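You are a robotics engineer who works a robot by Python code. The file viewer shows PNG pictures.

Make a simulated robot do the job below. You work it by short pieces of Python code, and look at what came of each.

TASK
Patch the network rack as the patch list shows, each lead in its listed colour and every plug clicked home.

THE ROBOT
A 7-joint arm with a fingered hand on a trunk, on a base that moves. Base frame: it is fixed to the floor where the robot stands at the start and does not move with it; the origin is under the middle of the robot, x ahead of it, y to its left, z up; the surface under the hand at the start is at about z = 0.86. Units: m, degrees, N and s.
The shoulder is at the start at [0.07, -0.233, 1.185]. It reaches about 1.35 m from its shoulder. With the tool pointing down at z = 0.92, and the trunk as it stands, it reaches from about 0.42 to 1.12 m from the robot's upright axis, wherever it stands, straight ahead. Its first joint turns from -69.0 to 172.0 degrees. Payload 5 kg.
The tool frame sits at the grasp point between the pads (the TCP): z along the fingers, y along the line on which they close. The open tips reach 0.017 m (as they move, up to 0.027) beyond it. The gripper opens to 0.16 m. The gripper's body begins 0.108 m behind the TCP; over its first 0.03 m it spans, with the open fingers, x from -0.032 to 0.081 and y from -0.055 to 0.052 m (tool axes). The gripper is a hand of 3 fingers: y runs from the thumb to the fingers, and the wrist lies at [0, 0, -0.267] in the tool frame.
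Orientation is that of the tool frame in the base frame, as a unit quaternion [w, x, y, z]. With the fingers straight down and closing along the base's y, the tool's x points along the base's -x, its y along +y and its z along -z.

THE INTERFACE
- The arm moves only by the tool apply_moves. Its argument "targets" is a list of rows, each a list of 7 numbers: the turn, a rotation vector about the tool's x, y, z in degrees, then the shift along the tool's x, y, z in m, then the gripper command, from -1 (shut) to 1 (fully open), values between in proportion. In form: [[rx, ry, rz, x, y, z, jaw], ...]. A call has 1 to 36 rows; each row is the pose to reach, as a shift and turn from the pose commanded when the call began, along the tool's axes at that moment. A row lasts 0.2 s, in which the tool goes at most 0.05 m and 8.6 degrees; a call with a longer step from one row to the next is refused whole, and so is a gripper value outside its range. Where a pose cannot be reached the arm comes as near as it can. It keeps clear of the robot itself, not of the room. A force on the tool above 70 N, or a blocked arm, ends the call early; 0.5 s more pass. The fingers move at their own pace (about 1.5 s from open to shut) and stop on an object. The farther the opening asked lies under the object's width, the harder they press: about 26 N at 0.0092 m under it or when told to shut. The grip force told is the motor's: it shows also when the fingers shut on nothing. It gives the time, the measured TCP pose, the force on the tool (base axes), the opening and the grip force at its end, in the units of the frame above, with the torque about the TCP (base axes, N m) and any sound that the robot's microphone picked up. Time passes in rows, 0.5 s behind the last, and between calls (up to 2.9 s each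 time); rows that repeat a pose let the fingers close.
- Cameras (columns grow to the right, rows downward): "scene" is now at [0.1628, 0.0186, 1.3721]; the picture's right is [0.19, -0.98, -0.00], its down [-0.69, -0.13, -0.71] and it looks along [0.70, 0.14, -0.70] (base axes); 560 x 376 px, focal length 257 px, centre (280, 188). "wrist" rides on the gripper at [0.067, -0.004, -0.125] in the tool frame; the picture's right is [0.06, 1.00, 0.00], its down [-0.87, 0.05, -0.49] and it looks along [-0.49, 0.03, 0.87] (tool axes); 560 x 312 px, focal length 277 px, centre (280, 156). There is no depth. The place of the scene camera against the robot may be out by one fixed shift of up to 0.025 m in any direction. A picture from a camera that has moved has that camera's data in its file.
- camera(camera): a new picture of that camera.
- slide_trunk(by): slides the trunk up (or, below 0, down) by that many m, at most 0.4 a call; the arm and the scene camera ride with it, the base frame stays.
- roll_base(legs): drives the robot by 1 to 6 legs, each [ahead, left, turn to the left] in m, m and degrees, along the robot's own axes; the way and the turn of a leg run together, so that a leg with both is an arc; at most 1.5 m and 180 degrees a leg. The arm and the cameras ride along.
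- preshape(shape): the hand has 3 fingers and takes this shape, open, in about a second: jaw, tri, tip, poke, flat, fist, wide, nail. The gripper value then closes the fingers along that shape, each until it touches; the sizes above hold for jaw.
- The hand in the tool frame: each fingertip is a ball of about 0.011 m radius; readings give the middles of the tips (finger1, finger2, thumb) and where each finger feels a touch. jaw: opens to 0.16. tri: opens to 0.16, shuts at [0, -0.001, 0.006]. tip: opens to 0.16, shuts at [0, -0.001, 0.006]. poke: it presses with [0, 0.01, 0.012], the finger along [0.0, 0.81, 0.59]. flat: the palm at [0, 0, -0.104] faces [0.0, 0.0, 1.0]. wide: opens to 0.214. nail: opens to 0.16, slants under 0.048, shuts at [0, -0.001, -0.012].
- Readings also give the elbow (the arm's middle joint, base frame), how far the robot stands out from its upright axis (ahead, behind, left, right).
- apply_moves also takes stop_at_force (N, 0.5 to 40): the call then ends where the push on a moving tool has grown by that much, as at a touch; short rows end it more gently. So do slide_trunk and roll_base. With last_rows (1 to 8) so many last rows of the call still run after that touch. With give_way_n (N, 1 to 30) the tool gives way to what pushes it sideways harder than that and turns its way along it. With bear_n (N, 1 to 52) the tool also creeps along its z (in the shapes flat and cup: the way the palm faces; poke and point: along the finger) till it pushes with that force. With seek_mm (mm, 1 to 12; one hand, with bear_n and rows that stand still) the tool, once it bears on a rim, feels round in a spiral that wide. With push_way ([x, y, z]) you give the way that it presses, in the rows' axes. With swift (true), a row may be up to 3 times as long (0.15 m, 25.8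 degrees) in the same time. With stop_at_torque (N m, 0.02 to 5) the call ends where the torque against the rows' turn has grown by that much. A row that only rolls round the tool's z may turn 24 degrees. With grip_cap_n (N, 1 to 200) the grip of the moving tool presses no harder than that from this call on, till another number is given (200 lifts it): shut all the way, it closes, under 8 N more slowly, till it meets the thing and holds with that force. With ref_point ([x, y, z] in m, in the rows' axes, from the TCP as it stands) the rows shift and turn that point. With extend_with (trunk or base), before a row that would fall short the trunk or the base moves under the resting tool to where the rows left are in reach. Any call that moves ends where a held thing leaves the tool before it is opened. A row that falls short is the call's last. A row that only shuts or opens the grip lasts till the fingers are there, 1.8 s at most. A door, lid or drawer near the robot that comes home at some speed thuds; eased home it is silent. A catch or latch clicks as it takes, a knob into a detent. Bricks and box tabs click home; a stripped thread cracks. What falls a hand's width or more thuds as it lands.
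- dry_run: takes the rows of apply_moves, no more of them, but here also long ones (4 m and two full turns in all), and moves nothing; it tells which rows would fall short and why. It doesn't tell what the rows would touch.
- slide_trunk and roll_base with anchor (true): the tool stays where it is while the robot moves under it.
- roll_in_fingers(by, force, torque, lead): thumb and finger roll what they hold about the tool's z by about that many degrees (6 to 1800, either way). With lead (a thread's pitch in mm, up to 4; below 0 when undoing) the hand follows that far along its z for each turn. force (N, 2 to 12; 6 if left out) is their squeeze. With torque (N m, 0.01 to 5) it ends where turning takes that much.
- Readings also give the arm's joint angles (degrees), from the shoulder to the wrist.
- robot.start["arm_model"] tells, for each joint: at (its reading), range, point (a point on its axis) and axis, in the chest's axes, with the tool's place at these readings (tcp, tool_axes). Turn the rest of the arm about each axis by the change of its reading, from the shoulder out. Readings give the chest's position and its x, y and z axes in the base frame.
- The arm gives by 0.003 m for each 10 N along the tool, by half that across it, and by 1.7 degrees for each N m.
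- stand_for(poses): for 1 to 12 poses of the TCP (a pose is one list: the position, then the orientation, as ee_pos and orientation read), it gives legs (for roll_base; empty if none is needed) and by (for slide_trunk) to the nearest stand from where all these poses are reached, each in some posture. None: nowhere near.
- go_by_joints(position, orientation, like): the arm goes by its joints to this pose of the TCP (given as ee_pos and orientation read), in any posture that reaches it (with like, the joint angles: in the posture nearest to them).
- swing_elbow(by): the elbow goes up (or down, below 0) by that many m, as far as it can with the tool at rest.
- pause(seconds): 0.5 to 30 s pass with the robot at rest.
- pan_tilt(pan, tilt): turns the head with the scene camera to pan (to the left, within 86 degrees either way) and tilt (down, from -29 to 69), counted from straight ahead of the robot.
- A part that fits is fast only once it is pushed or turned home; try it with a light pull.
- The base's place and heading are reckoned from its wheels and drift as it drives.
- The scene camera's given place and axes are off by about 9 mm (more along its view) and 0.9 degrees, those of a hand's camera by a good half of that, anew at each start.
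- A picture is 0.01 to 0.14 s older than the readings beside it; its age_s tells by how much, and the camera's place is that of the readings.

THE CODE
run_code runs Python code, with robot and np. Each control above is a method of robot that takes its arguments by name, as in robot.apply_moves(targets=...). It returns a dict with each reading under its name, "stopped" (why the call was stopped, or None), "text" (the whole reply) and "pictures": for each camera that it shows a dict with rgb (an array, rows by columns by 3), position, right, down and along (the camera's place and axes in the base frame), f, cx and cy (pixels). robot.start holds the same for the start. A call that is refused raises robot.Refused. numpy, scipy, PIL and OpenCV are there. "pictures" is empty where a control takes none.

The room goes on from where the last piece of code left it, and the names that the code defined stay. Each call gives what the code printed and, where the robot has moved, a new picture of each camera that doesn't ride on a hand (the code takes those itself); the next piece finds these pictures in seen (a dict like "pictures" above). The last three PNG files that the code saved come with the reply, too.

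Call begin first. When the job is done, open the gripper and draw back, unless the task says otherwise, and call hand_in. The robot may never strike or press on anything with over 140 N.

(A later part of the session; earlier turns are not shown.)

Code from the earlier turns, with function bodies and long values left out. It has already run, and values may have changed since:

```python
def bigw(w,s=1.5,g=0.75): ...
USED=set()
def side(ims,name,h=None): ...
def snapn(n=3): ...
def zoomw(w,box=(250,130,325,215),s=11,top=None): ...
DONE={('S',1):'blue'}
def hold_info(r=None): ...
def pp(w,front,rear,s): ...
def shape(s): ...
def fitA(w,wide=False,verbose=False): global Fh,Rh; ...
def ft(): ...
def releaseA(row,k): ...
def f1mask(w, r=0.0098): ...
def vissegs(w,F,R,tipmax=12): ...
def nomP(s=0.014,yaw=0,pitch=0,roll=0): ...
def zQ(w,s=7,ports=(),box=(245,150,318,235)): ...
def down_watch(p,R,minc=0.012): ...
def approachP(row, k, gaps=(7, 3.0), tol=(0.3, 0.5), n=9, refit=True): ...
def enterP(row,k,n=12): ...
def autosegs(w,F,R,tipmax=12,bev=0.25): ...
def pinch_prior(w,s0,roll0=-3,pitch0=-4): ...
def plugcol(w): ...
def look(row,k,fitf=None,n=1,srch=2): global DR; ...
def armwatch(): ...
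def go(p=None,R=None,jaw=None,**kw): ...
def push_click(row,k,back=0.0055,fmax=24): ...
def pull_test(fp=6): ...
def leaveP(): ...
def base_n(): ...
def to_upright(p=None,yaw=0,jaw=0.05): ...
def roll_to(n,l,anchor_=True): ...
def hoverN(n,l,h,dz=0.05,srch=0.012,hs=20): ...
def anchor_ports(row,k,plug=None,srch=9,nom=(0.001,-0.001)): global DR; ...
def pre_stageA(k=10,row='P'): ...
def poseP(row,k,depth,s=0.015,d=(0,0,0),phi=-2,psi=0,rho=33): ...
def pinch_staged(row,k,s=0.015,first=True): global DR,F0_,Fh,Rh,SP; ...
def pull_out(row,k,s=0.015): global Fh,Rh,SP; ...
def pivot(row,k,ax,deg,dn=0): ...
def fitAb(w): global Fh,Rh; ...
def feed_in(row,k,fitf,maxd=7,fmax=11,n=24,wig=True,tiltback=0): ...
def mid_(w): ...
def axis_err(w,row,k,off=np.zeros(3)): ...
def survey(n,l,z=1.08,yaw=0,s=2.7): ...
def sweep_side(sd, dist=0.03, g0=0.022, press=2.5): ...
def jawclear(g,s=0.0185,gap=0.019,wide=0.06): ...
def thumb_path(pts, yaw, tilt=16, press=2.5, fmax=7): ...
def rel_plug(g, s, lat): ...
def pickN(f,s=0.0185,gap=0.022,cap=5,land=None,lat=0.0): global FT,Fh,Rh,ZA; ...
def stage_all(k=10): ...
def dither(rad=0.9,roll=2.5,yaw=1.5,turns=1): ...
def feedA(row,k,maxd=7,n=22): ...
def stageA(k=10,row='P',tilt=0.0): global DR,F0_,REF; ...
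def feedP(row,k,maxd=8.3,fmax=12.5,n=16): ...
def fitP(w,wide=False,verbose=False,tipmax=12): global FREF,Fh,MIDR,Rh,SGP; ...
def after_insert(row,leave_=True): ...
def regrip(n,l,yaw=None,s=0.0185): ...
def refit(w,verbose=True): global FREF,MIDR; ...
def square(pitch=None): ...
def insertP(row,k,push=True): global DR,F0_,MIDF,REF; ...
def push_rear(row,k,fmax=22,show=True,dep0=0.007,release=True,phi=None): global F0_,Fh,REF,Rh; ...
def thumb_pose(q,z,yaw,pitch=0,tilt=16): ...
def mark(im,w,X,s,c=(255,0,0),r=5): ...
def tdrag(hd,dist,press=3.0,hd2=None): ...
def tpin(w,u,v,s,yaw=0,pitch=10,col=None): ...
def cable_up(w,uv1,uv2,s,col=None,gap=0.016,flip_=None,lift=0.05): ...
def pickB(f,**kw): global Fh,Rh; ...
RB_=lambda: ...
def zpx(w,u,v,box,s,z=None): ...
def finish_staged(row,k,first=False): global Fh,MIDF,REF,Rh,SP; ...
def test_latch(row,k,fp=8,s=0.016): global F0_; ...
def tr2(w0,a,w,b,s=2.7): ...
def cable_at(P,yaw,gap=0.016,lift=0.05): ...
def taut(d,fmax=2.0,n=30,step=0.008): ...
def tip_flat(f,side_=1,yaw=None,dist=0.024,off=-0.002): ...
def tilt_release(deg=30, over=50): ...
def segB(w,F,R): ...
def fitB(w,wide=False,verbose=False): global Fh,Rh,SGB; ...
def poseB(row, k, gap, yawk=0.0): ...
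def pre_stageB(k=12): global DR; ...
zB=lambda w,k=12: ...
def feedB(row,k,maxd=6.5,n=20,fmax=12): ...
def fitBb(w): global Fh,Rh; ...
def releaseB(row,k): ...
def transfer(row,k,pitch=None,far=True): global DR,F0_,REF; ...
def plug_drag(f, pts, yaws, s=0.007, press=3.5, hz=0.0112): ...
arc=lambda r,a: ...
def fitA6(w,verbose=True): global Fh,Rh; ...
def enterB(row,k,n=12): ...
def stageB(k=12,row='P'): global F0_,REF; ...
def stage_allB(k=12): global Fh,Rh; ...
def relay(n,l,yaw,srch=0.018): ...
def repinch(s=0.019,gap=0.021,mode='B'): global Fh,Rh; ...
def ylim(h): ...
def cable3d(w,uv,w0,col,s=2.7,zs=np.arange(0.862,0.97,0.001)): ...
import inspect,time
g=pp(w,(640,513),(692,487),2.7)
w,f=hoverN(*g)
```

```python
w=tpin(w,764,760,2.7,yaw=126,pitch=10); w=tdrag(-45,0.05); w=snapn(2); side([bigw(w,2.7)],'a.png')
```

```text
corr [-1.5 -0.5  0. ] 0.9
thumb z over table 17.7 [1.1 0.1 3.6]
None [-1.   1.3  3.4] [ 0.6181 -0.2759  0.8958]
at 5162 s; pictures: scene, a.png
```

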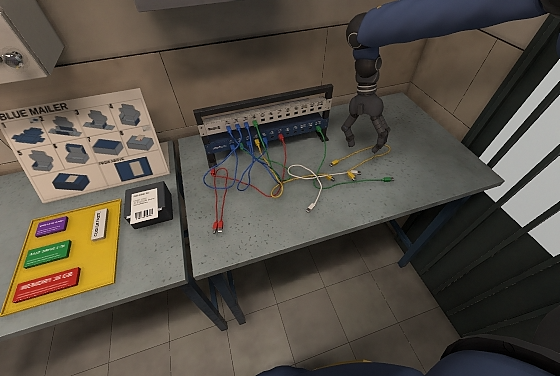

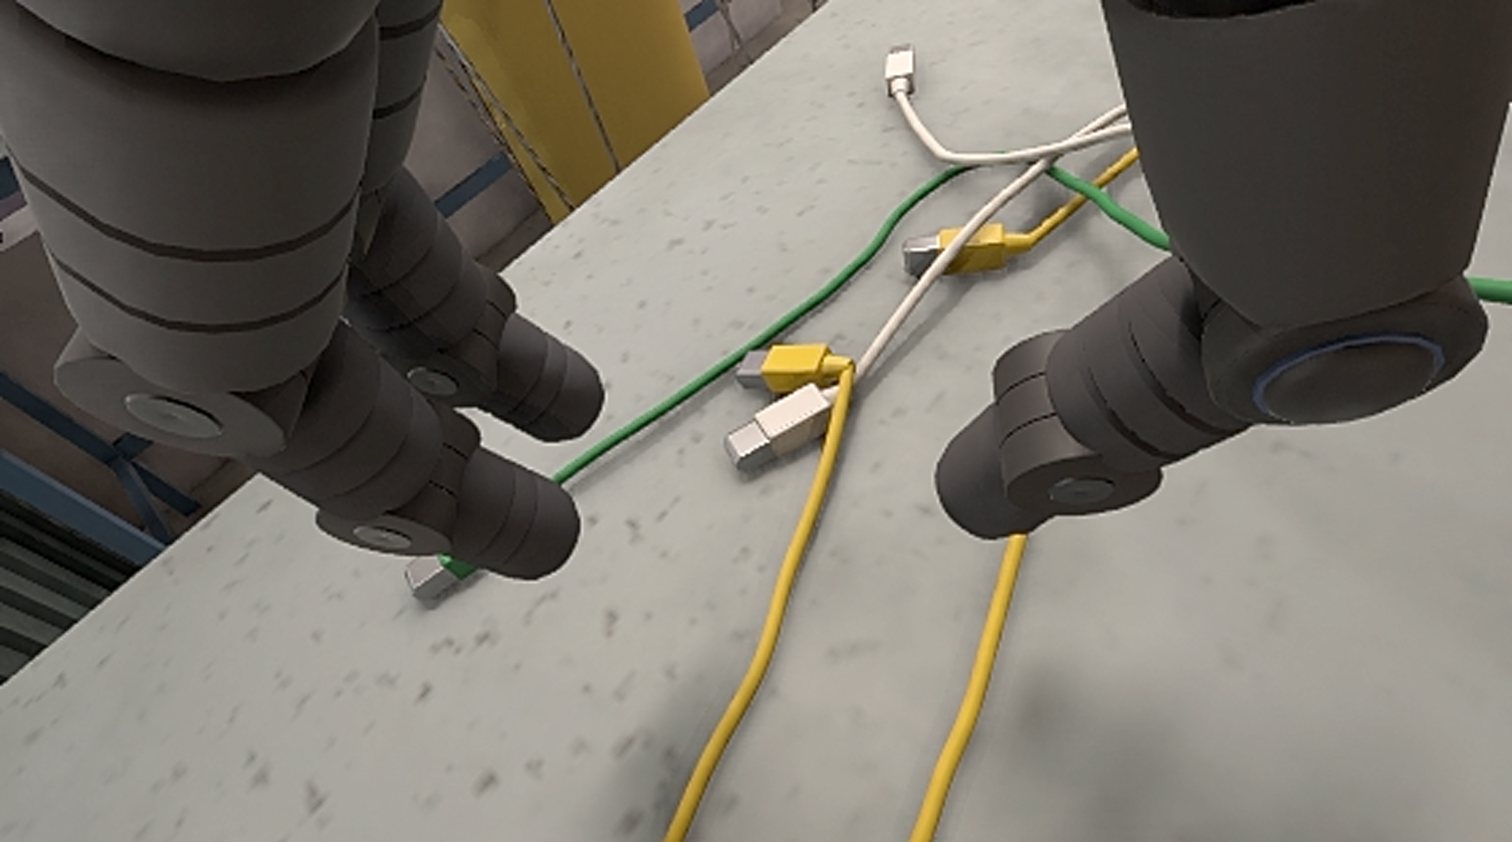

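```python
shape('nail'); w=survey(0.62,-0.20,0.96,120)
```

```text
elbow [ 0.28 -0.41  1.48]
at 5164 s; pictures: scene, a.png
```

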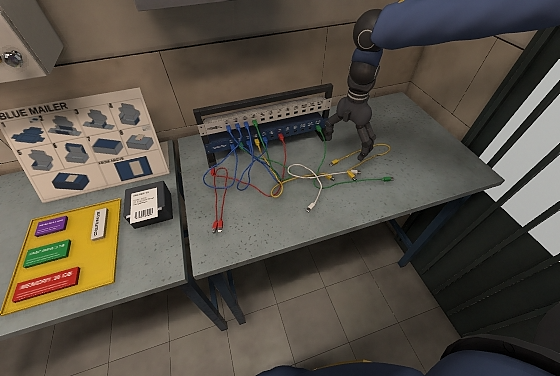

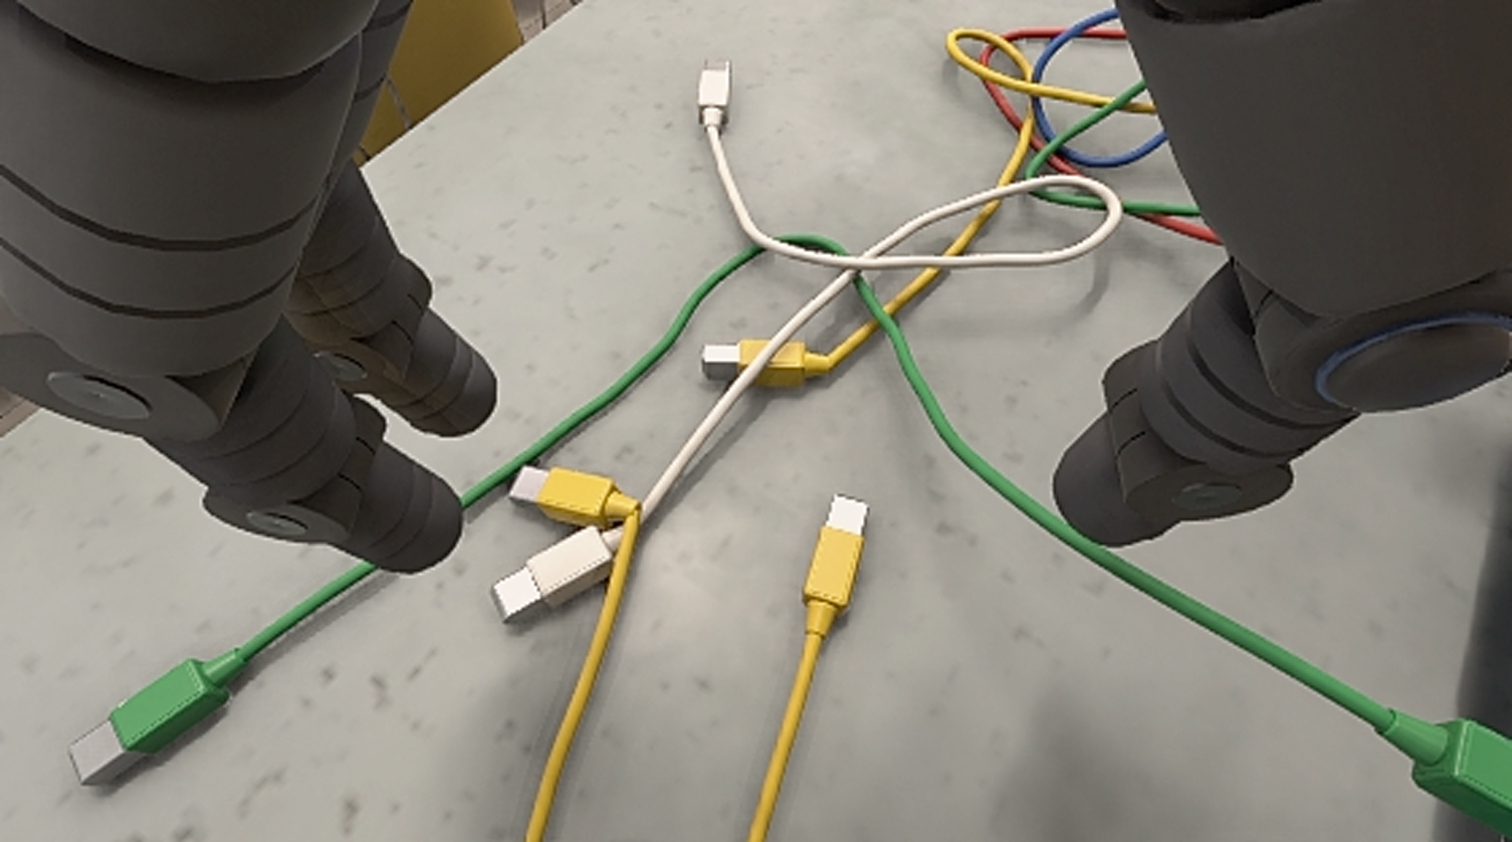

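```python
g=pp(w,(843,532),(826,598),2.7); print(g)
w,f=hoverN(*g); print(f)
if f[4]==0:
    w=pickN((*f[:4],0),s=0.019)
```

```text
(np.float64(0.6299), np.float64(-0.1684), np.float64(106.4))
flat (0.6313, -0.1708, 105.7, 1011.3, 0) side (0.6324, -0.1716, 104.1, 909.4, 90)
(0.6313, -0.1708, 105.7, 1011.3, 0)
corr [-0.6  0.4  0. ] (0.6306, -0.171, 105.3, 1161.5, 0)
down z 0.8582 [ 0.4 -0.7  3.9] gap 0.0222 F 0.0 [ 21.   20.9 -22.5] [None, [-14.0, 18.0, -1.0], [0.0, -23.0, -2.0]]
gap 0.0088 F 4.9 [ 12.8  13.8 -17.3] [[12.0, 4.0, -9.0], [-15.0, 10.0, -8.0], [-1.0, -10.0, -11.0]]
gap 0.0081 F 5.6 [ 12.8  14.3 -17.3] [[13.0, 5.0, -10.0], [-14.0, 5.0, -12.0], [-2.0, -7.0, -13.0]]
top fit 11.41 [-18.5  -1.5  -6.4] [-9.8 -1.8 -1.1]
at 5182 s; pictures: scene, a.png
```

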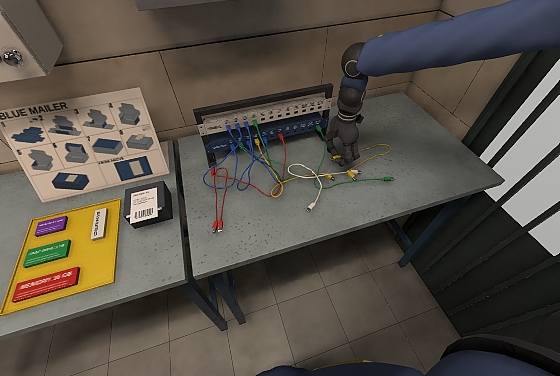

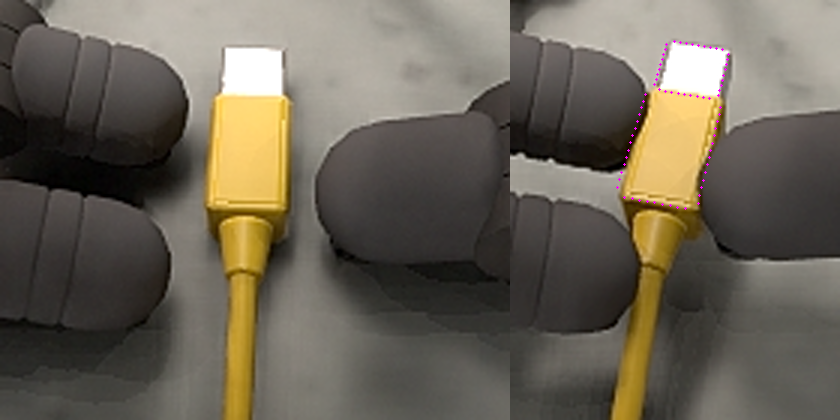

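```python
go(jaw=-1,hold=2,grip_cap_n=10); w=stage_all(10)
```

```text
anchor [ 1.2 -0.4  0.3] [ 1.2 80.4]
top fit 8.75 [-19.9  -2.   -6.5] [-8.8 -0.6 -0.5]
approach [11.5, 1.7, -0.2] [2.4, 0.2, 0.8] [1.5, -0.1, -0.2] [-0.1  0.5 -0.1]
0.2(0.1,-0.2)F[0.4, 0.2, -0.1] 1.5(0.2,-0.5)F[-0.4, 0.6, -0.0] 1.6(0.2,-0.6)F[-0.9, 0.7, -0.4] 2.4(0.3,-0.6)F[-3.8, 1.5, -1.0] 3.2(0.0,1.0)F[-4.2, 0.7, -0.8] 2.5(-0.3,0.3)F[-5.7, 0.4, -1.4] d 3.0(-0.7,0.8)F[-4.4, 0.2, -0.4] 3.0(-0.6,1.0)F[-5.9, -1.2, -0.0] d 5.2(-0.8,0.5)F[-3.1, -0.7, 0.6] 6.0(-0.6,-0.2)F[-4.9, 0.1, -0.1] 6.3(-0.5,-0.5)F[-7.9, -0.1, 0.4] 6.3(-0.5,-0.4)F[-8.3, -0.6, 1.3] 7.2(-0.8,-1.0)F[-9.2, -0.4, 1.5] deep
gap 0.0072 F 10.3 [ 12.   13.5 -17. ] [[13.0, 4.0, -7.0], [-15.0, 5.0, -12.0], [-1.0, -7.0, -13.0]]
rack [ 1.4 -0.6  2.2] [ 1.2 46.6] plug 10.9 [0.9 0.2 0.3 1.7 5.2 0.1]
rack [ 2.4 -1.3  1.9] [ 1.2 35.5] plug 11.9 [ 0.9  0.4  0.2  2.5  4.9 -0.8]
corr [ 1.  -0.2 -0.2] depth 7.3
rack [ 3.  -1.3  1.7] [ 1.2 36.4] plug 12.1 [ 0.1  0.3  0.2  2.7  5.1 -1.2]
corr [ 1.2 -0.5 -0.5] depth 7.4
gap 0.0023 F 15.8 [ 12.    1.1 -12.8] [[10.0, 6.0, 7.0], None, [4.0, -4.0, 3.0]]
[np.float64(3.9), np.float64(-0.2), np.float64(0.3), np.float64(-0.0), np.float64(0.4)] gap 0.0004 F 22.1 [ 12.   -0.1 -11.8] [[12.0, 6.0, 7.0], None, [3.0, -4.0, 5.0]]
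pinch fit 0.63 [14.6 -1.1  1.1] [ 5.7 -7.7 -3. ]
at 5253 s; pictures: scene, a.png, b.png
```

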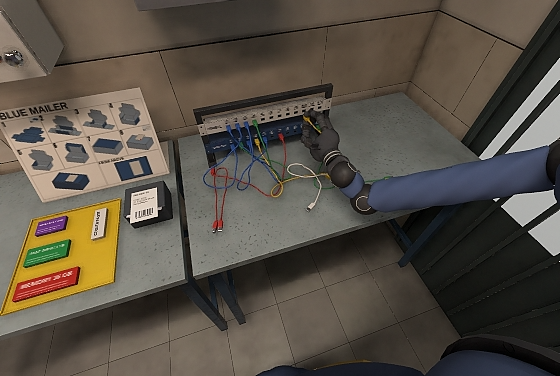

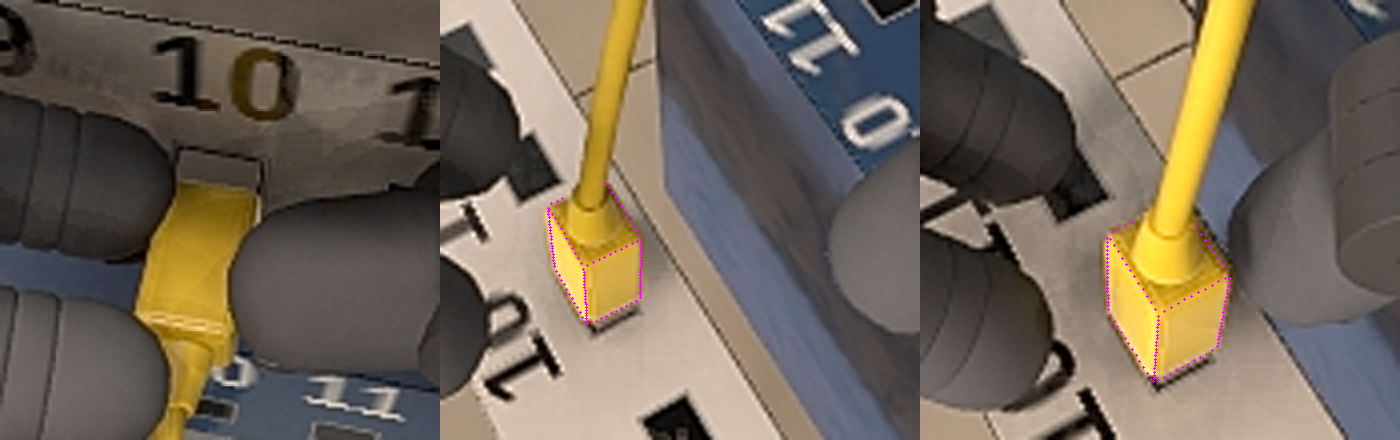

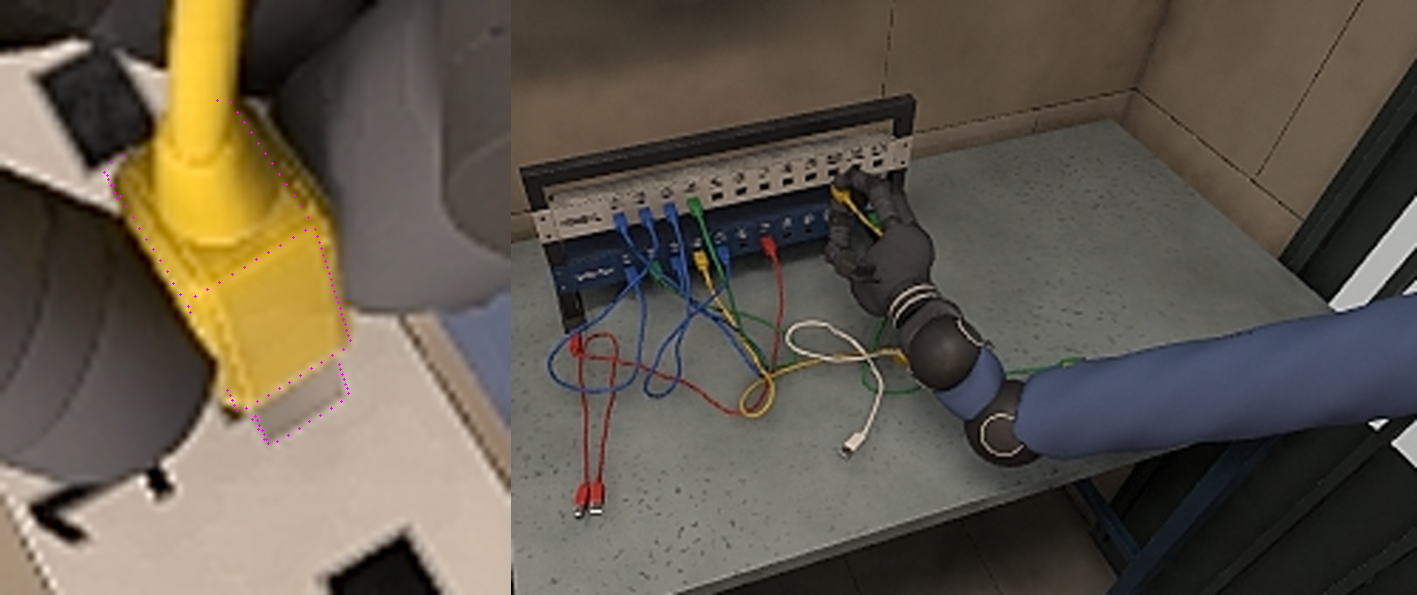

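```python
w=transfer('S',8)
```

```text
elbow [ 0.29 -0.41  1.31] [79.2, 52.4, -140.4, 112.8, 84.1, -40.9, 84.7] arm clear 0.052
base [-0.369  0.27   0.   ] -2.17 None [ 0.7   -0.111  1.03 ] elbow [ 0.12 -0.33  1.33]
elbow [ 0.14 -0.3   1.37] [88.6, 37.1, -143.8, 82.5, 52.9, -47.2, 127.1] arm clear 0.095
gap 0.0 F 21.6 [ 12.   -1.3 -12.7] [[11.0, 6.0, 6.0], None, [3.0, -5.0, 5.0]]
anchor [-2.4 -3.4  1.9] [ 1.1 57.8]
pinch fit 0.62 [15.1  0.2  1.3] [ 7.  -2.7 -2.8]
elbow [ 0.19 -0.23  1.35] [88.1, 28.1, -147.2, 80.4, 54.4, -60.8, 129.4] arm clear 0.068
elbow [ 0.19 -0.22  1.33] [85.5, 26.9, -147.1, 78.4, 47.3, -61.4, 135.7] arm clear 0.040
arm clear 0.030 [83.5, 27.8, -144.0, 77.8, 47.1, -60.1, 133.2]
gap 0.0002 F 22.6 [ 12.9  -1.3 -11.3] [[10.0, 6.0, 7.0], None, [2.0, -4.0, 5.0]]
at 5278 s; pictures: scene, a.png
```

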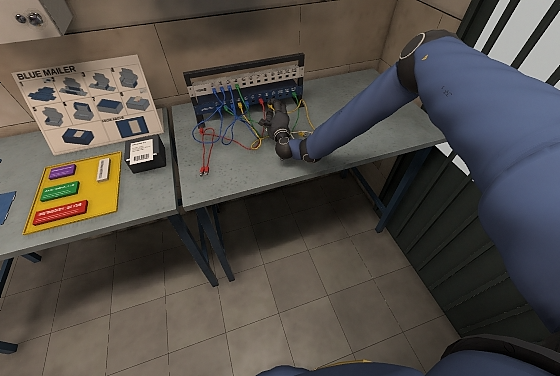

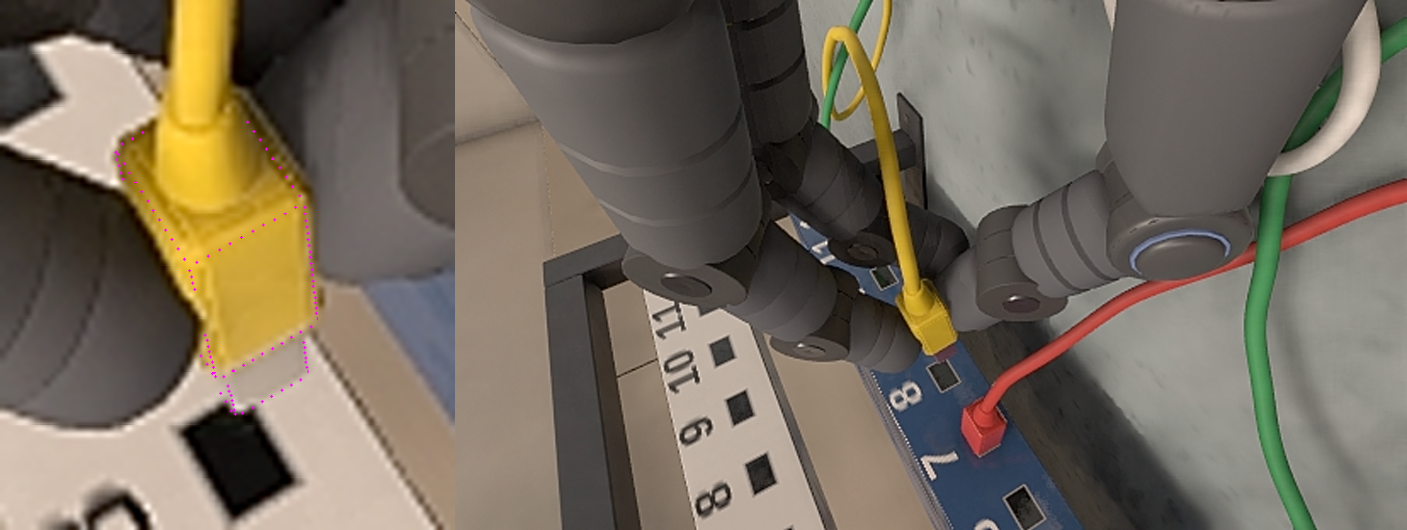

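```python
ok=insertP('S',8); print(ok)
```

```text
pinch fit 0.68 [14.8 -0.5  1.2] [ 6.4 -7.8 -2.4]
approach 42.9(9.0,4.6) 13.2(0.9,0.7) 9.1(0.1,-0.4) [-0.3 -9.   0.2]
pinch fit 0.75 [14.8 -0.5  1.2] [ 5.9 -7.8 -2.6]
[elbow up: 0.030] approach 9.1(0.3,-0.4) 3.4(1.1,-0.4) 3.4(0.5,1.2) 3.2(-0.8,0.1) 1.8(-0.4,-0.1) 3.7(0.2,-0.5) [-0.8 -9.1  0. ]
enter -2.4(-0.5,0.2)F[0.1, -0.5, -0.0] -0.6(0.4,0.1)F[-0.1, -0.2, -0.1] 0.3(-1.0,-0.2)F[0.0, 0.1, -0.1] 0.5(0.5,0.3)F[0.0, -0.3, 0.1] 1.7(0.0,-0.4)F[0.4, 0.1, 0.2] 3.1(-0.5,0.8)F[0.2, -0.1, -0.2] 4.6(0.2,-0.3)F[-0.3, 0.8, 1.1]
[elbow up: 0.027] [elbow up: 0.027] -0.2(2.1,-3.8)F[-2.0, 0.6, 1.1] 1.3(1.9,-3.6)F[-2.9, 0.1, 0.9] 2.4(2.0,-4.0)F[-4.6, -0.2, -0.1] 3.7(1.3,-3.1)F[-3.4, -0.5, 1.0] 4.3(1.2,-3.1)F[-5.8, -1.1, 0.0] d 4.1(1.8,-2.5)F[-4.2, -0.7, 0.9] 5.6(1.4,-2.0)F[-6.7, -1.6, 1.1] 5.9(1.0,-1.2)F[-9.2, -2.5, 2.9] 6.3(1.1,-0.8)F[-13.8, -2.1, 3.4] force
gap 0.0002 F 21.8 [13.6  0.  -9.5] [[12.0, 8.0, 9.0], None, [2.0, -2.0, 3.0]]
rack [ 2.  -1.   1.8] [ 0.6 10.6] plug 11.5 [ 0.2 -0.1  0.1  6.2  4.6  0.5]
gap 0.0006 F 5.7 [ 12.6   6.9 -10.3] [[11.0, 6.0, 10.0], None, [6.0, -4.0, 9.0]]
33.4(0.9,0.0)[-7, 0, 0] 32.5(0.0,0.4)[-9, -1, 0] 32.7(0.7,-0.3)[-9, 0, 0] 32.2(0.4,-0.5)[-12, 0, 0] 29.9(-0.1,-0.4)[-11, 0, 0] 28.7(-0.2,-0.2)[-10, 0, -1]['heard: snap'] 28.3(-0.5,-0.3)[-11, 0, 0] 27.5(-0.6,-0.0)[-14, 0, 0] 27.6(-1.2,0.2)[-16, 1, -1] 27.0(-1.1,-0.2)[-20, 4, 0] 26.7(-1.1,-0.2)[-22, 3, -1] snapped True
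gap 0.0024 F 18.1 [12.8  2.  -8.3] [[11.0, 7.0, 7.0], None, [4.0, -3.0, 6.0]]
True
at 5329 s; pictures: scene, b.png, a.png
```

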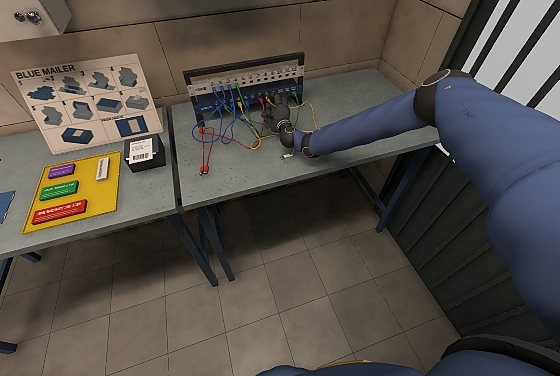

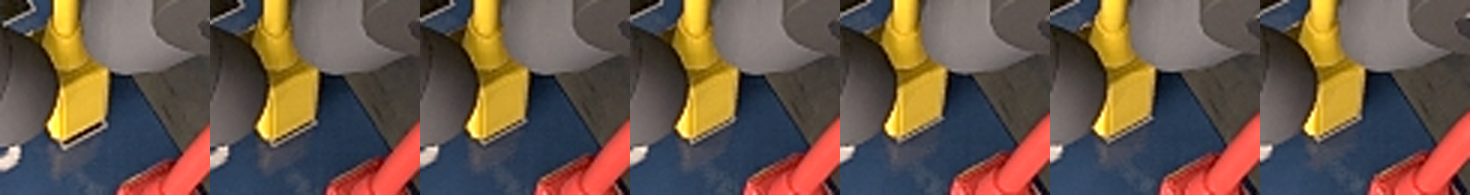

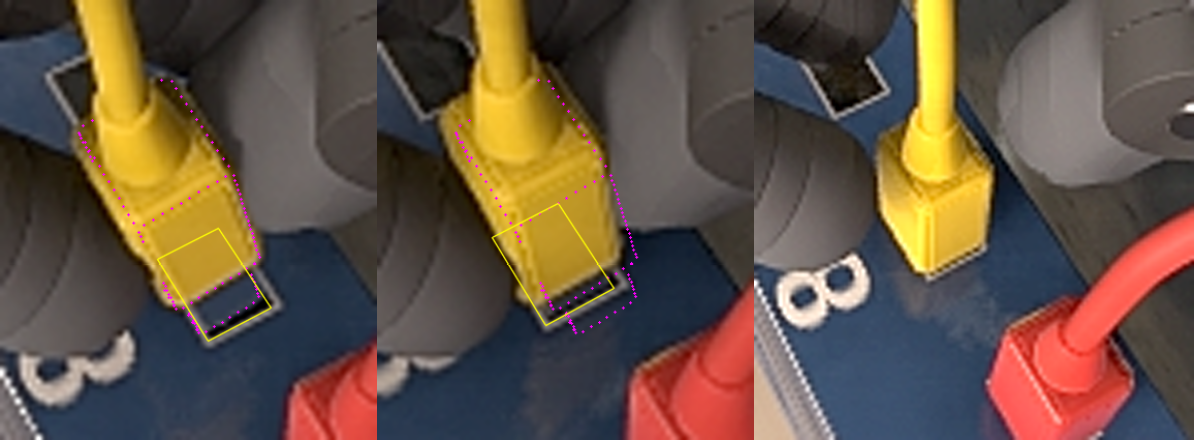

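```python
print(USED,DONE); after_insert('S'); COL='white'; w=survey(0.52,-0.10,1.03,0)
```

```text
{('S', 1), ('P', 3), ('S', 4), ('S', 7), ('P', 2), ('P', 1), ('S', 3), ('P', 4), ('S', 12), ('S', 2), ('S', 8), ('S', 5)} {('S', 1): 'blue', ('S', 7): 'red', ('S', 2): 'green', ('S', 3): 'blue', ('S', 4): 'yellow', ('S', 5): 'blue', ('P', 1): 'blue', ('P', 2): 'blue', ('P', 3): 'blue', ('P', 4): 'green', ('S', 12): 'green', ('S', 8): 'yellow'}
base [-0.121  0.267  0.   ] -1.97 None [ 0.52  -0.009  1.14 ] elbow [ 0.29 -0.35  1.62]
elbow [ 0.27 -0.4   1.55]
at 5354 s; pictures: scene, a.png
```

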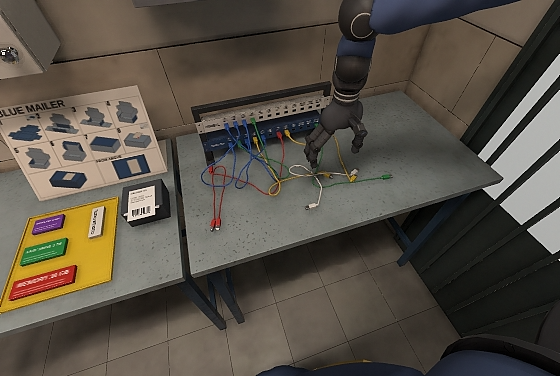

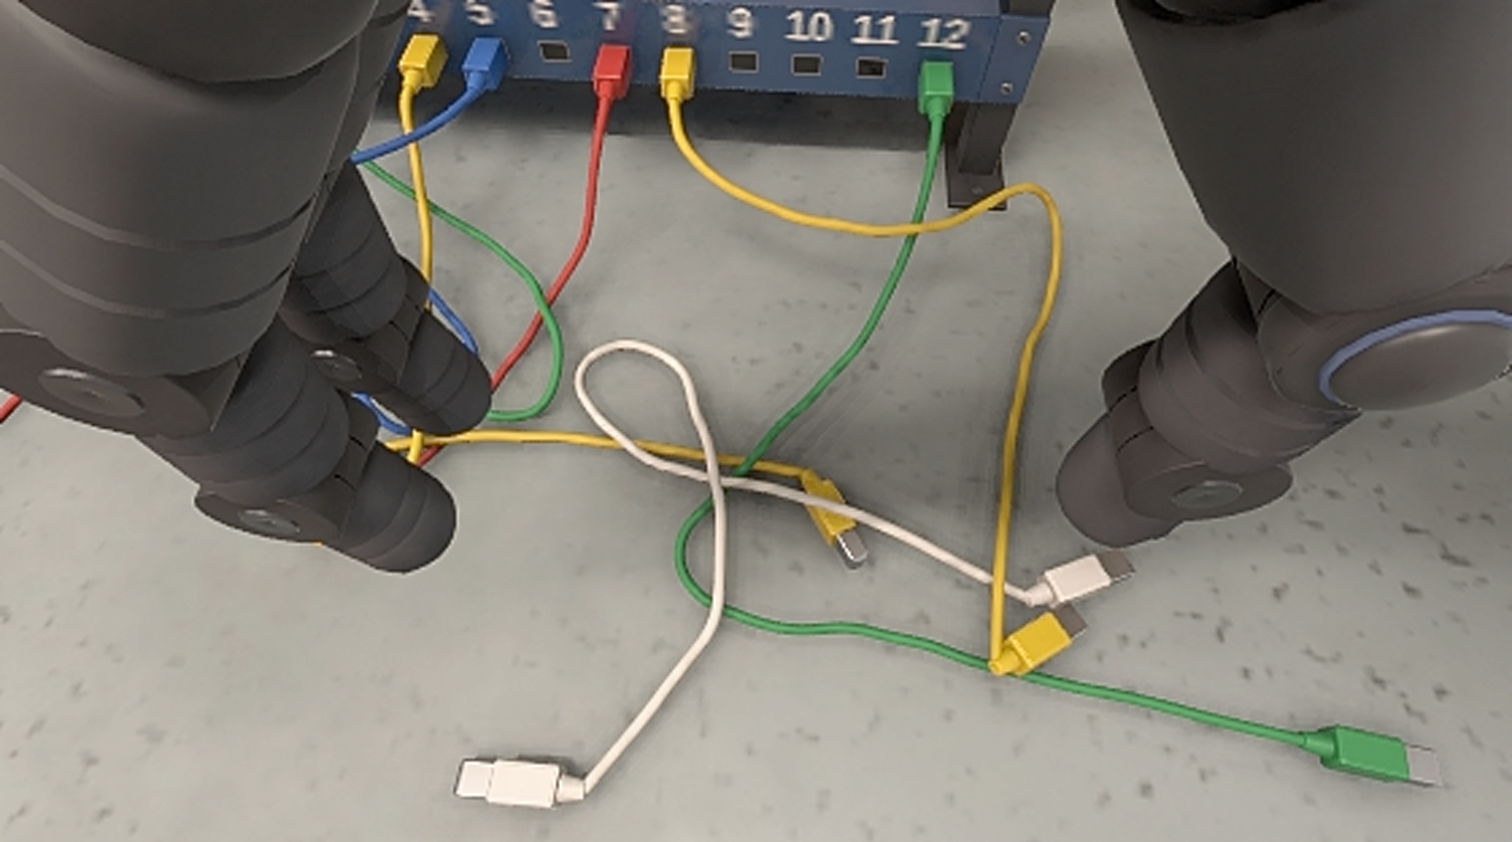

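```python
g=pp(w,(490,780),(555,786),2.7); print(g)
w,f=hoverN(*g); print(f); side([bigw(w,2.0)],'a.png')
```

```text
(np.float64(0.4674), np.float64(-0.0071), np.float64(88.8))
flat (0.4666, -0.0109, 88.6, 1241.9, 0) side (0.4667, -0.0116, 88.4, 1083.9, 90)
(0.4666, -0.0109, 88.6, 1241.9, 0)
at 5360 s; pictures: scene, a.png
```

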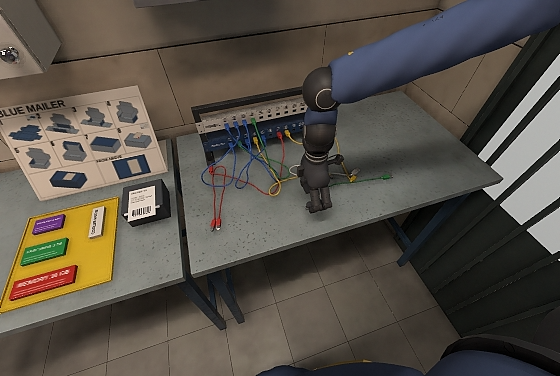

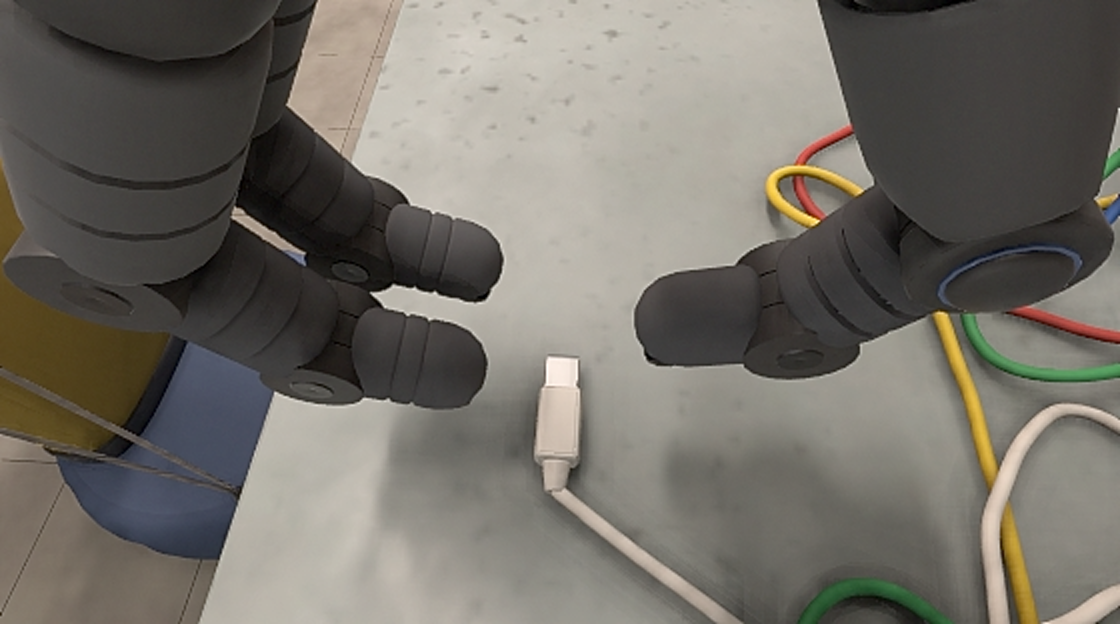

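```python
w=pickN((*f[:4],0),s=0.019); fitA6(w)
```

```text
corr [-0.2 -0.4  0. ] (0.4656, -0.0103, 88.6, 1427.6, 0)
down z 0.8588 [-0.6 -0.5  4.4] gap 0.022 F 0.0 [ 20.8  21.2 -23.4] [[15.0, 18.0, -2.0], [-16.0, 18.0, -2.0], [0.0, -23.0, -3.0]]
gap 0.0083 F 5.5 [ 13.6  13.8 -16.8] [[13.0, 7.0, -8.0], [-15.0, 9.0, -8.0], [-1.0, -8.0, -12.0]]
gap 0.0076 F 5.1 [ 13.6  14.  -16.8] [[12.0, 5.0, -9.0], [-15.0, 5.0, -12.0], [-1.0, -7.0, -12.0]]
top fit 9.63 [-18.9  -1.6  -6.2] [-7.4 -1.4 -2.2]
top fit6 10.56 [-18.9  -2.2  -6.2] [ -7.7  -1.7 -10.1]
at 5373 s; pictures: scene, a.png
```

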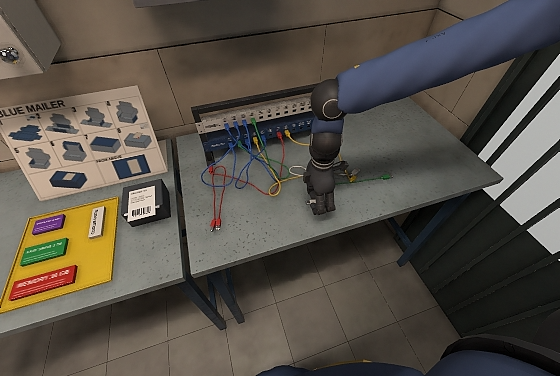

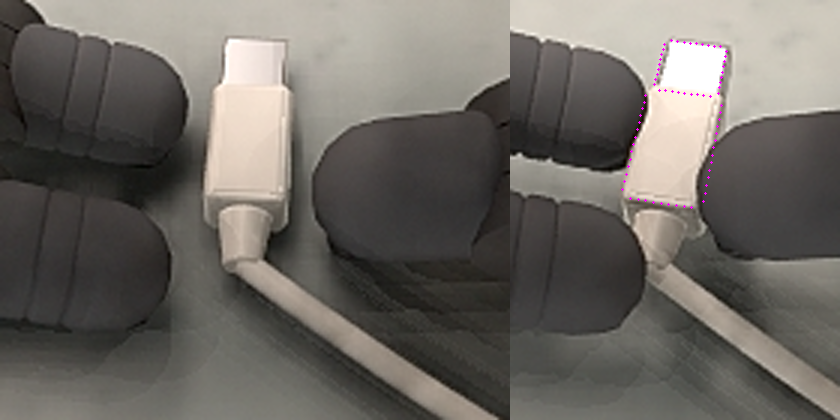

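```python
go(jaw=-1,hold=2,grip_cap_n=10); w=pre_stageA(10); fitA6(w); side([zoomw(w,(230,80,350,200),4,200),bigw(w,1.6)],'a.png')
```

```text
anchor [ 1.  -0.3  0.3] [ 1.2 82.2]
top fit 7.70 [-19.6  -1.9  -6.6] [-8.4 -0.1 -0.8]
top fit6 7.89 [-19.   -2.3  -7.4] [-8.8  2.3 -5.5]
at 5380 s; pictures: scene, a.png
```

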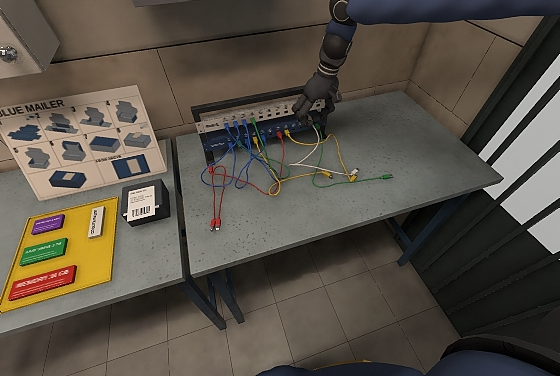

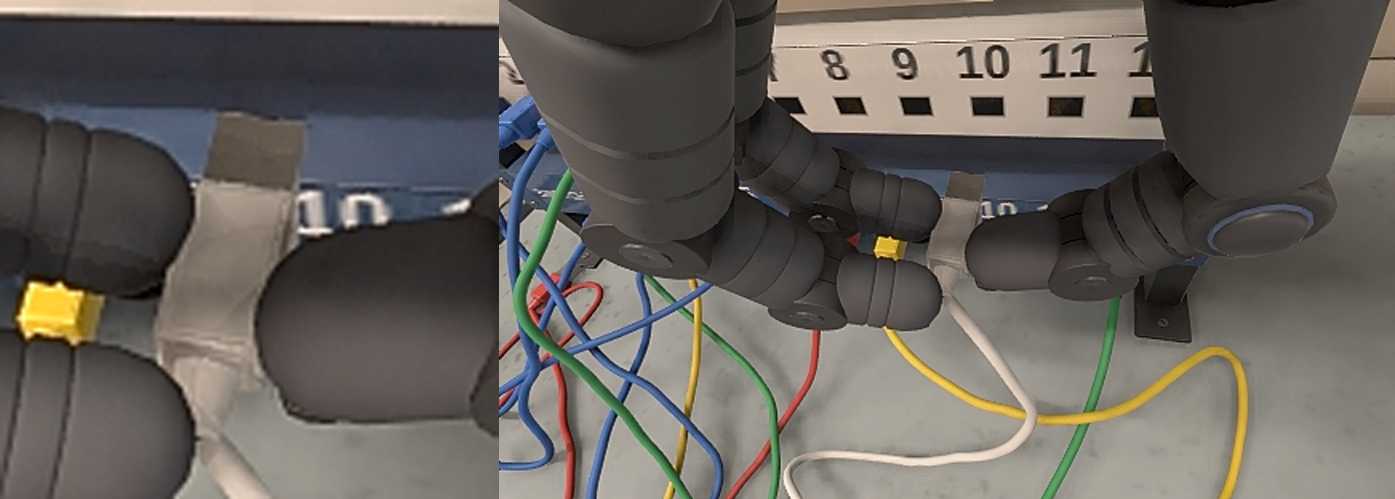

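```python
fitA(w,True,True); w,dep,res=stageA(10); print(dep,res); side([zoomw(w,(230,80,350,200),5,200),bigw(w,1.5)],'a.png')
```

```text
top fit 7.70 [-19.6  -1.9  -6.6] [-8.4 -0.1 -0.8]
approach [12.8, 1.2, -1.5] [4.4, -0.2, 0.1] [1.5, -0.2, 1.3] [1.1, -0.3, -0.1] [-1.2  2.7 -0.3]
-0.2(-0.5,1.1)F[0.3, -0.7, 0.3] 1.2(0.3,0.5)F[0.5, -0.2, 0.1] 1.7(0.2,0.3)F[-1.4, -0.1, -0.0] 2.2(-0.1,0.3)F[-4.4, -1.0, 0.4] 2.7(-0.5,0.7)F[-6.4, -1.2, 0.5] d 4.2(0.5,0.6)F[-5.1, 0.8, 0.3] d 5.2(0.2,0.5)F[-4.3, 0.1, -0.2] 5.9(0.6,0.3)F[-7.8, 1.0, 0.1] 6.2(0.6,0.4)F[-8.9, -0.0, 0.4] 6.5(0.5,-0.1)F[-9.2, -0.1, 1.3] 7.4(0.6,-0.2)F[-10.6, -0.1, 1.0] deep
gap 0.0052 F 9.8 [ 11.1  14.3 -15.7] [[12.0, 5.0, -5.0], [-14.0, 6.0, -11.0], [-0.0, -7.0, -12.0]]
7.439077611728948 deep
at 5398 s; pictures: scene, a.png
```

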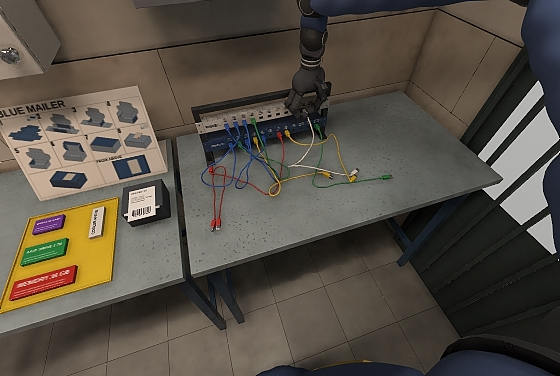

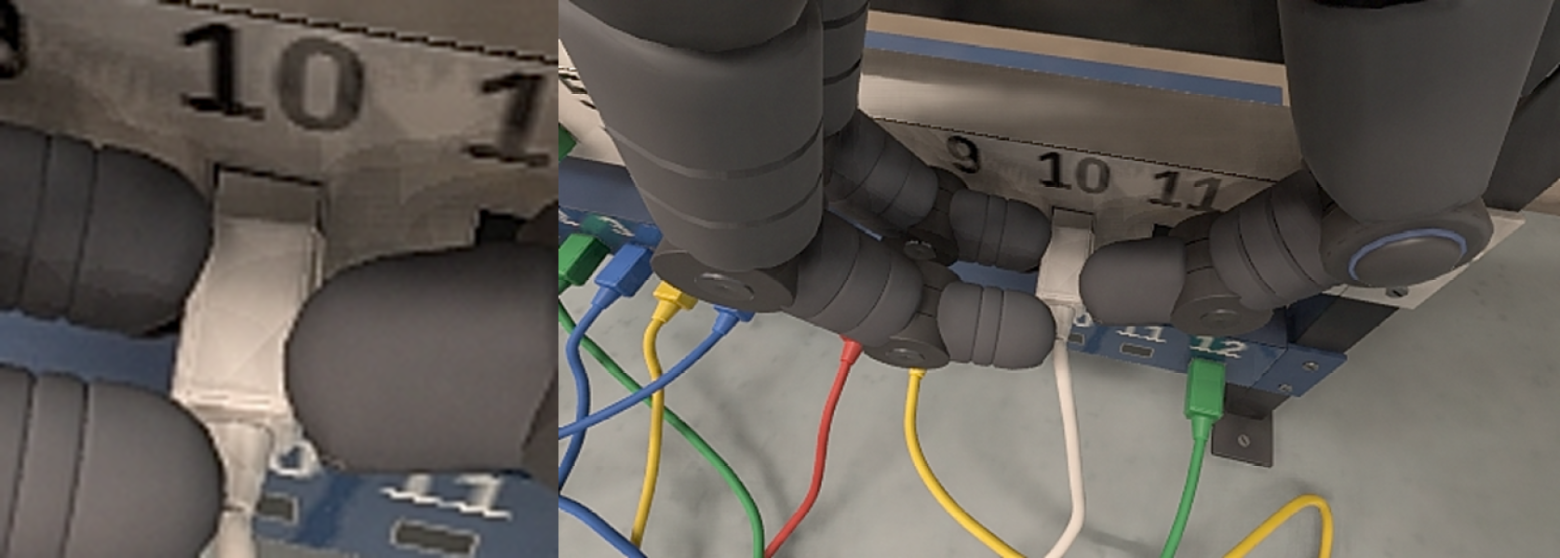

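```python
releaseA('P',10); ims=pinch_staged('P',10); side(ims,'a.png')
```

```text
rack [ 1.2 -0.8  2.4] [ 1.2 51.1] plug 11.7 [ 0.6  0.2  0.2  2.5  5.7 -0.4]
rack [ 2.6 -2.4  2.6] [ 1.3 37.2] plug 12.7 [ 0.4 -0.1  0.2  1.1  4.8 -0.1]
corr [ 3.9  0.6 -0.4] depth 6.5
rack [ 2.3 -1.6  2.8] [ 1.3 35.3] plug 13.0 [ 0.   0.2  0.   3.6  5.  -1.8]
corr [ 0.6 -1.2  0.3] depth 6.5
gap 0.0019 F 10.2 [ 13.3   3.5 -12.9] [[11.0, 5.0, 5.0], None, [6.0, -6.0, 4.0]]
at 5431 s; pictures: scene, a.png
```

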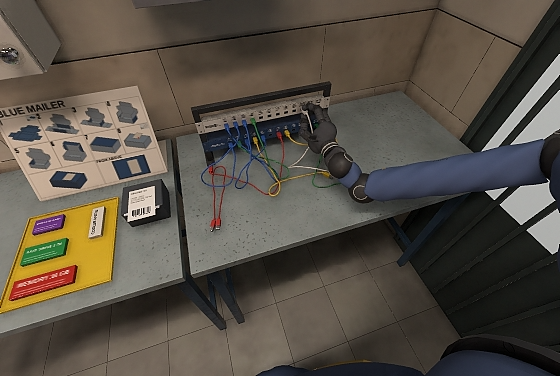

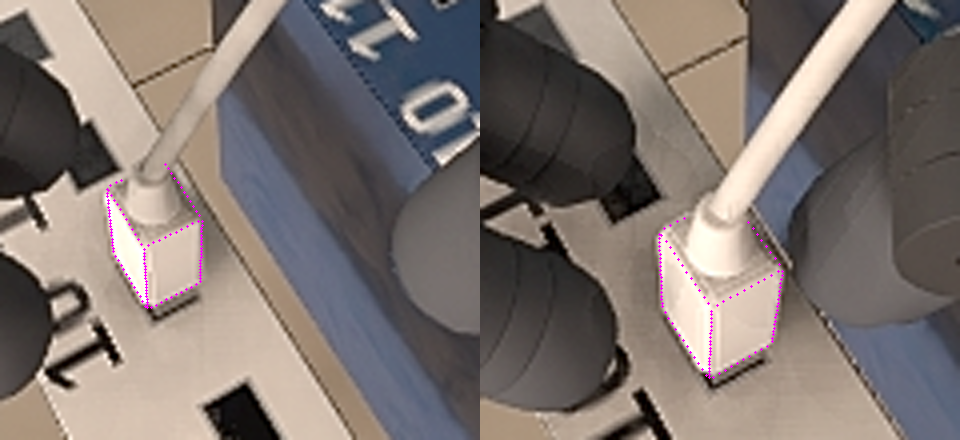

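```python
w=pull_out('P',10); side([zQ(w,7),bigw(w,1.6)],'a.png')
```

```text
[np.float64(3.7), np.float64(-0.1), np.float64(0.4), np.float64(0.2), np.float64(-0.1)] gap 0.0001 F 10.3 [ 12.7   1.8 -13. ] [[10.0, 5.0, 7.0], None, [6.0, -6.0, 6.0]]
pinch fit 0.55 [16.4 -1.3  1. ] [ 5.5 -7.3 -2.5]
at 5437 s; pictures: scene, a.png
```

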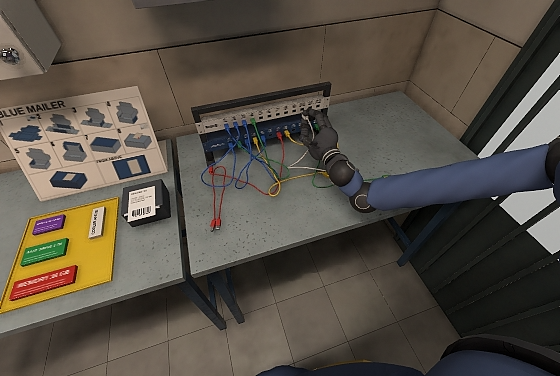

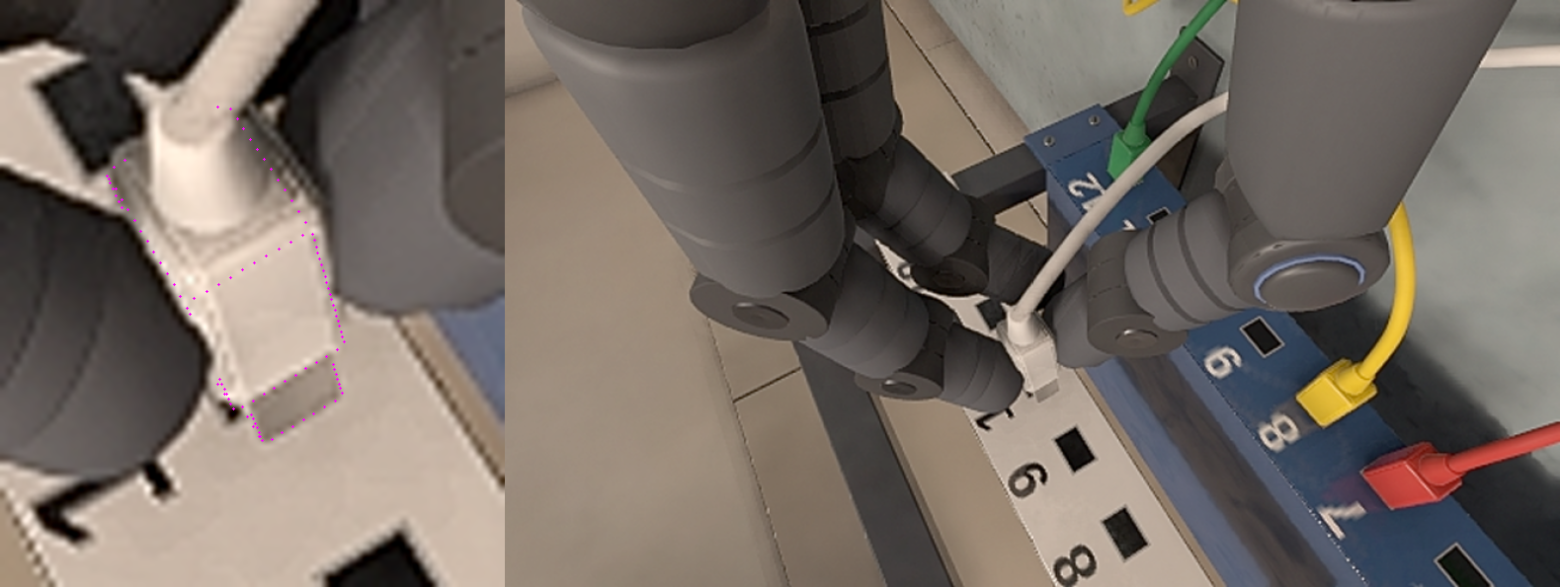

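```python
go(jaw=-1,hold=4,grip_cap_n=22); hold_info(); w=transfer('S',9)
```

```text
gap 0.0001 F 9.8 [ 12.3   1.8 -13. ] [[11.0, 6.0, 7.0], None, [5.0, -4.0, 5.0]]
elbow [ 0.28 -0.41  1.31] [79.3, 53.0, -138.7, 113.3, 82.2, -40.8, 85.2] arm clear 0.052
base [-0.37   0.265  0.   ] -1.67 None [ 0.699 -0.105  1.029] elbow [ 0.12 -0.33  1.33]
elbow [ 0.15 -0.3   1.37] [90.4, 36.4, -146.1, 83.2, 53.2, -47.9, 128.8] arm clear 0.099
gap 0.0 F 10.5 [ 14.    3.2 -11.3] [[11.0, 7.0, 7.0], None, [4.0, -3.0, 6.0]]
anchor [-2.5 -3.5  2.6] [ 1.1 58.1]
pinch fit 0.43 [15.7 -2.   1.6] [ 6.1 -9.6 -3.6]
elbow [ 0.18 -0.25  1.36] [88.8, 30.9, -147.2, 81.0, 53.3, -58.1, 129.7] arm clear 0.074
elbow [ 0.19 -0.24  1.32] [83.3, 28.9, -146.3, 75.5, 57.4, -57.8, 128.7] arm clear 0.028
elbow [ 0.19 -0.23  1.3 ] [82.1, 28.1, -146.3, 74.1, 58.1, -58.5, 128.6] arm clear 0.013
[elbow up: 0.013] elbow [ 0.18 -0.22  1.29] [80.1, 27.6, -145.5, 72.1, 59.3, -58.1, 128.2] arm clear -0.002
Traceback (most recent call last):
  File "code449", line 1, in <module>
    go(jaw=-1,hold=4,grip_cap_n=22); hold_info(); w=transfer('S',9)
                                                    ~~~~~~~~^^^^^^^
  File "code373", line 11, in transfer
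    if row=='S': elbow_up(0.2); down_watch(p+Td(-0.01,0.008,0.008),R)
                                ~~~~~~~~~~^^^^^^^^^^^^^^^^^^^^^^^^^^^
  File "code259", line 23, in down_watch
    if armclear(st.r['joint angles'])<minc: raise RuntimeError('forearm low')
                                            ^^^^^^^^^^^^^^^^^^^^^^^^^^^^^^^^^
RuntimeError: forearm low
at 5461 s; pictures: scene
```

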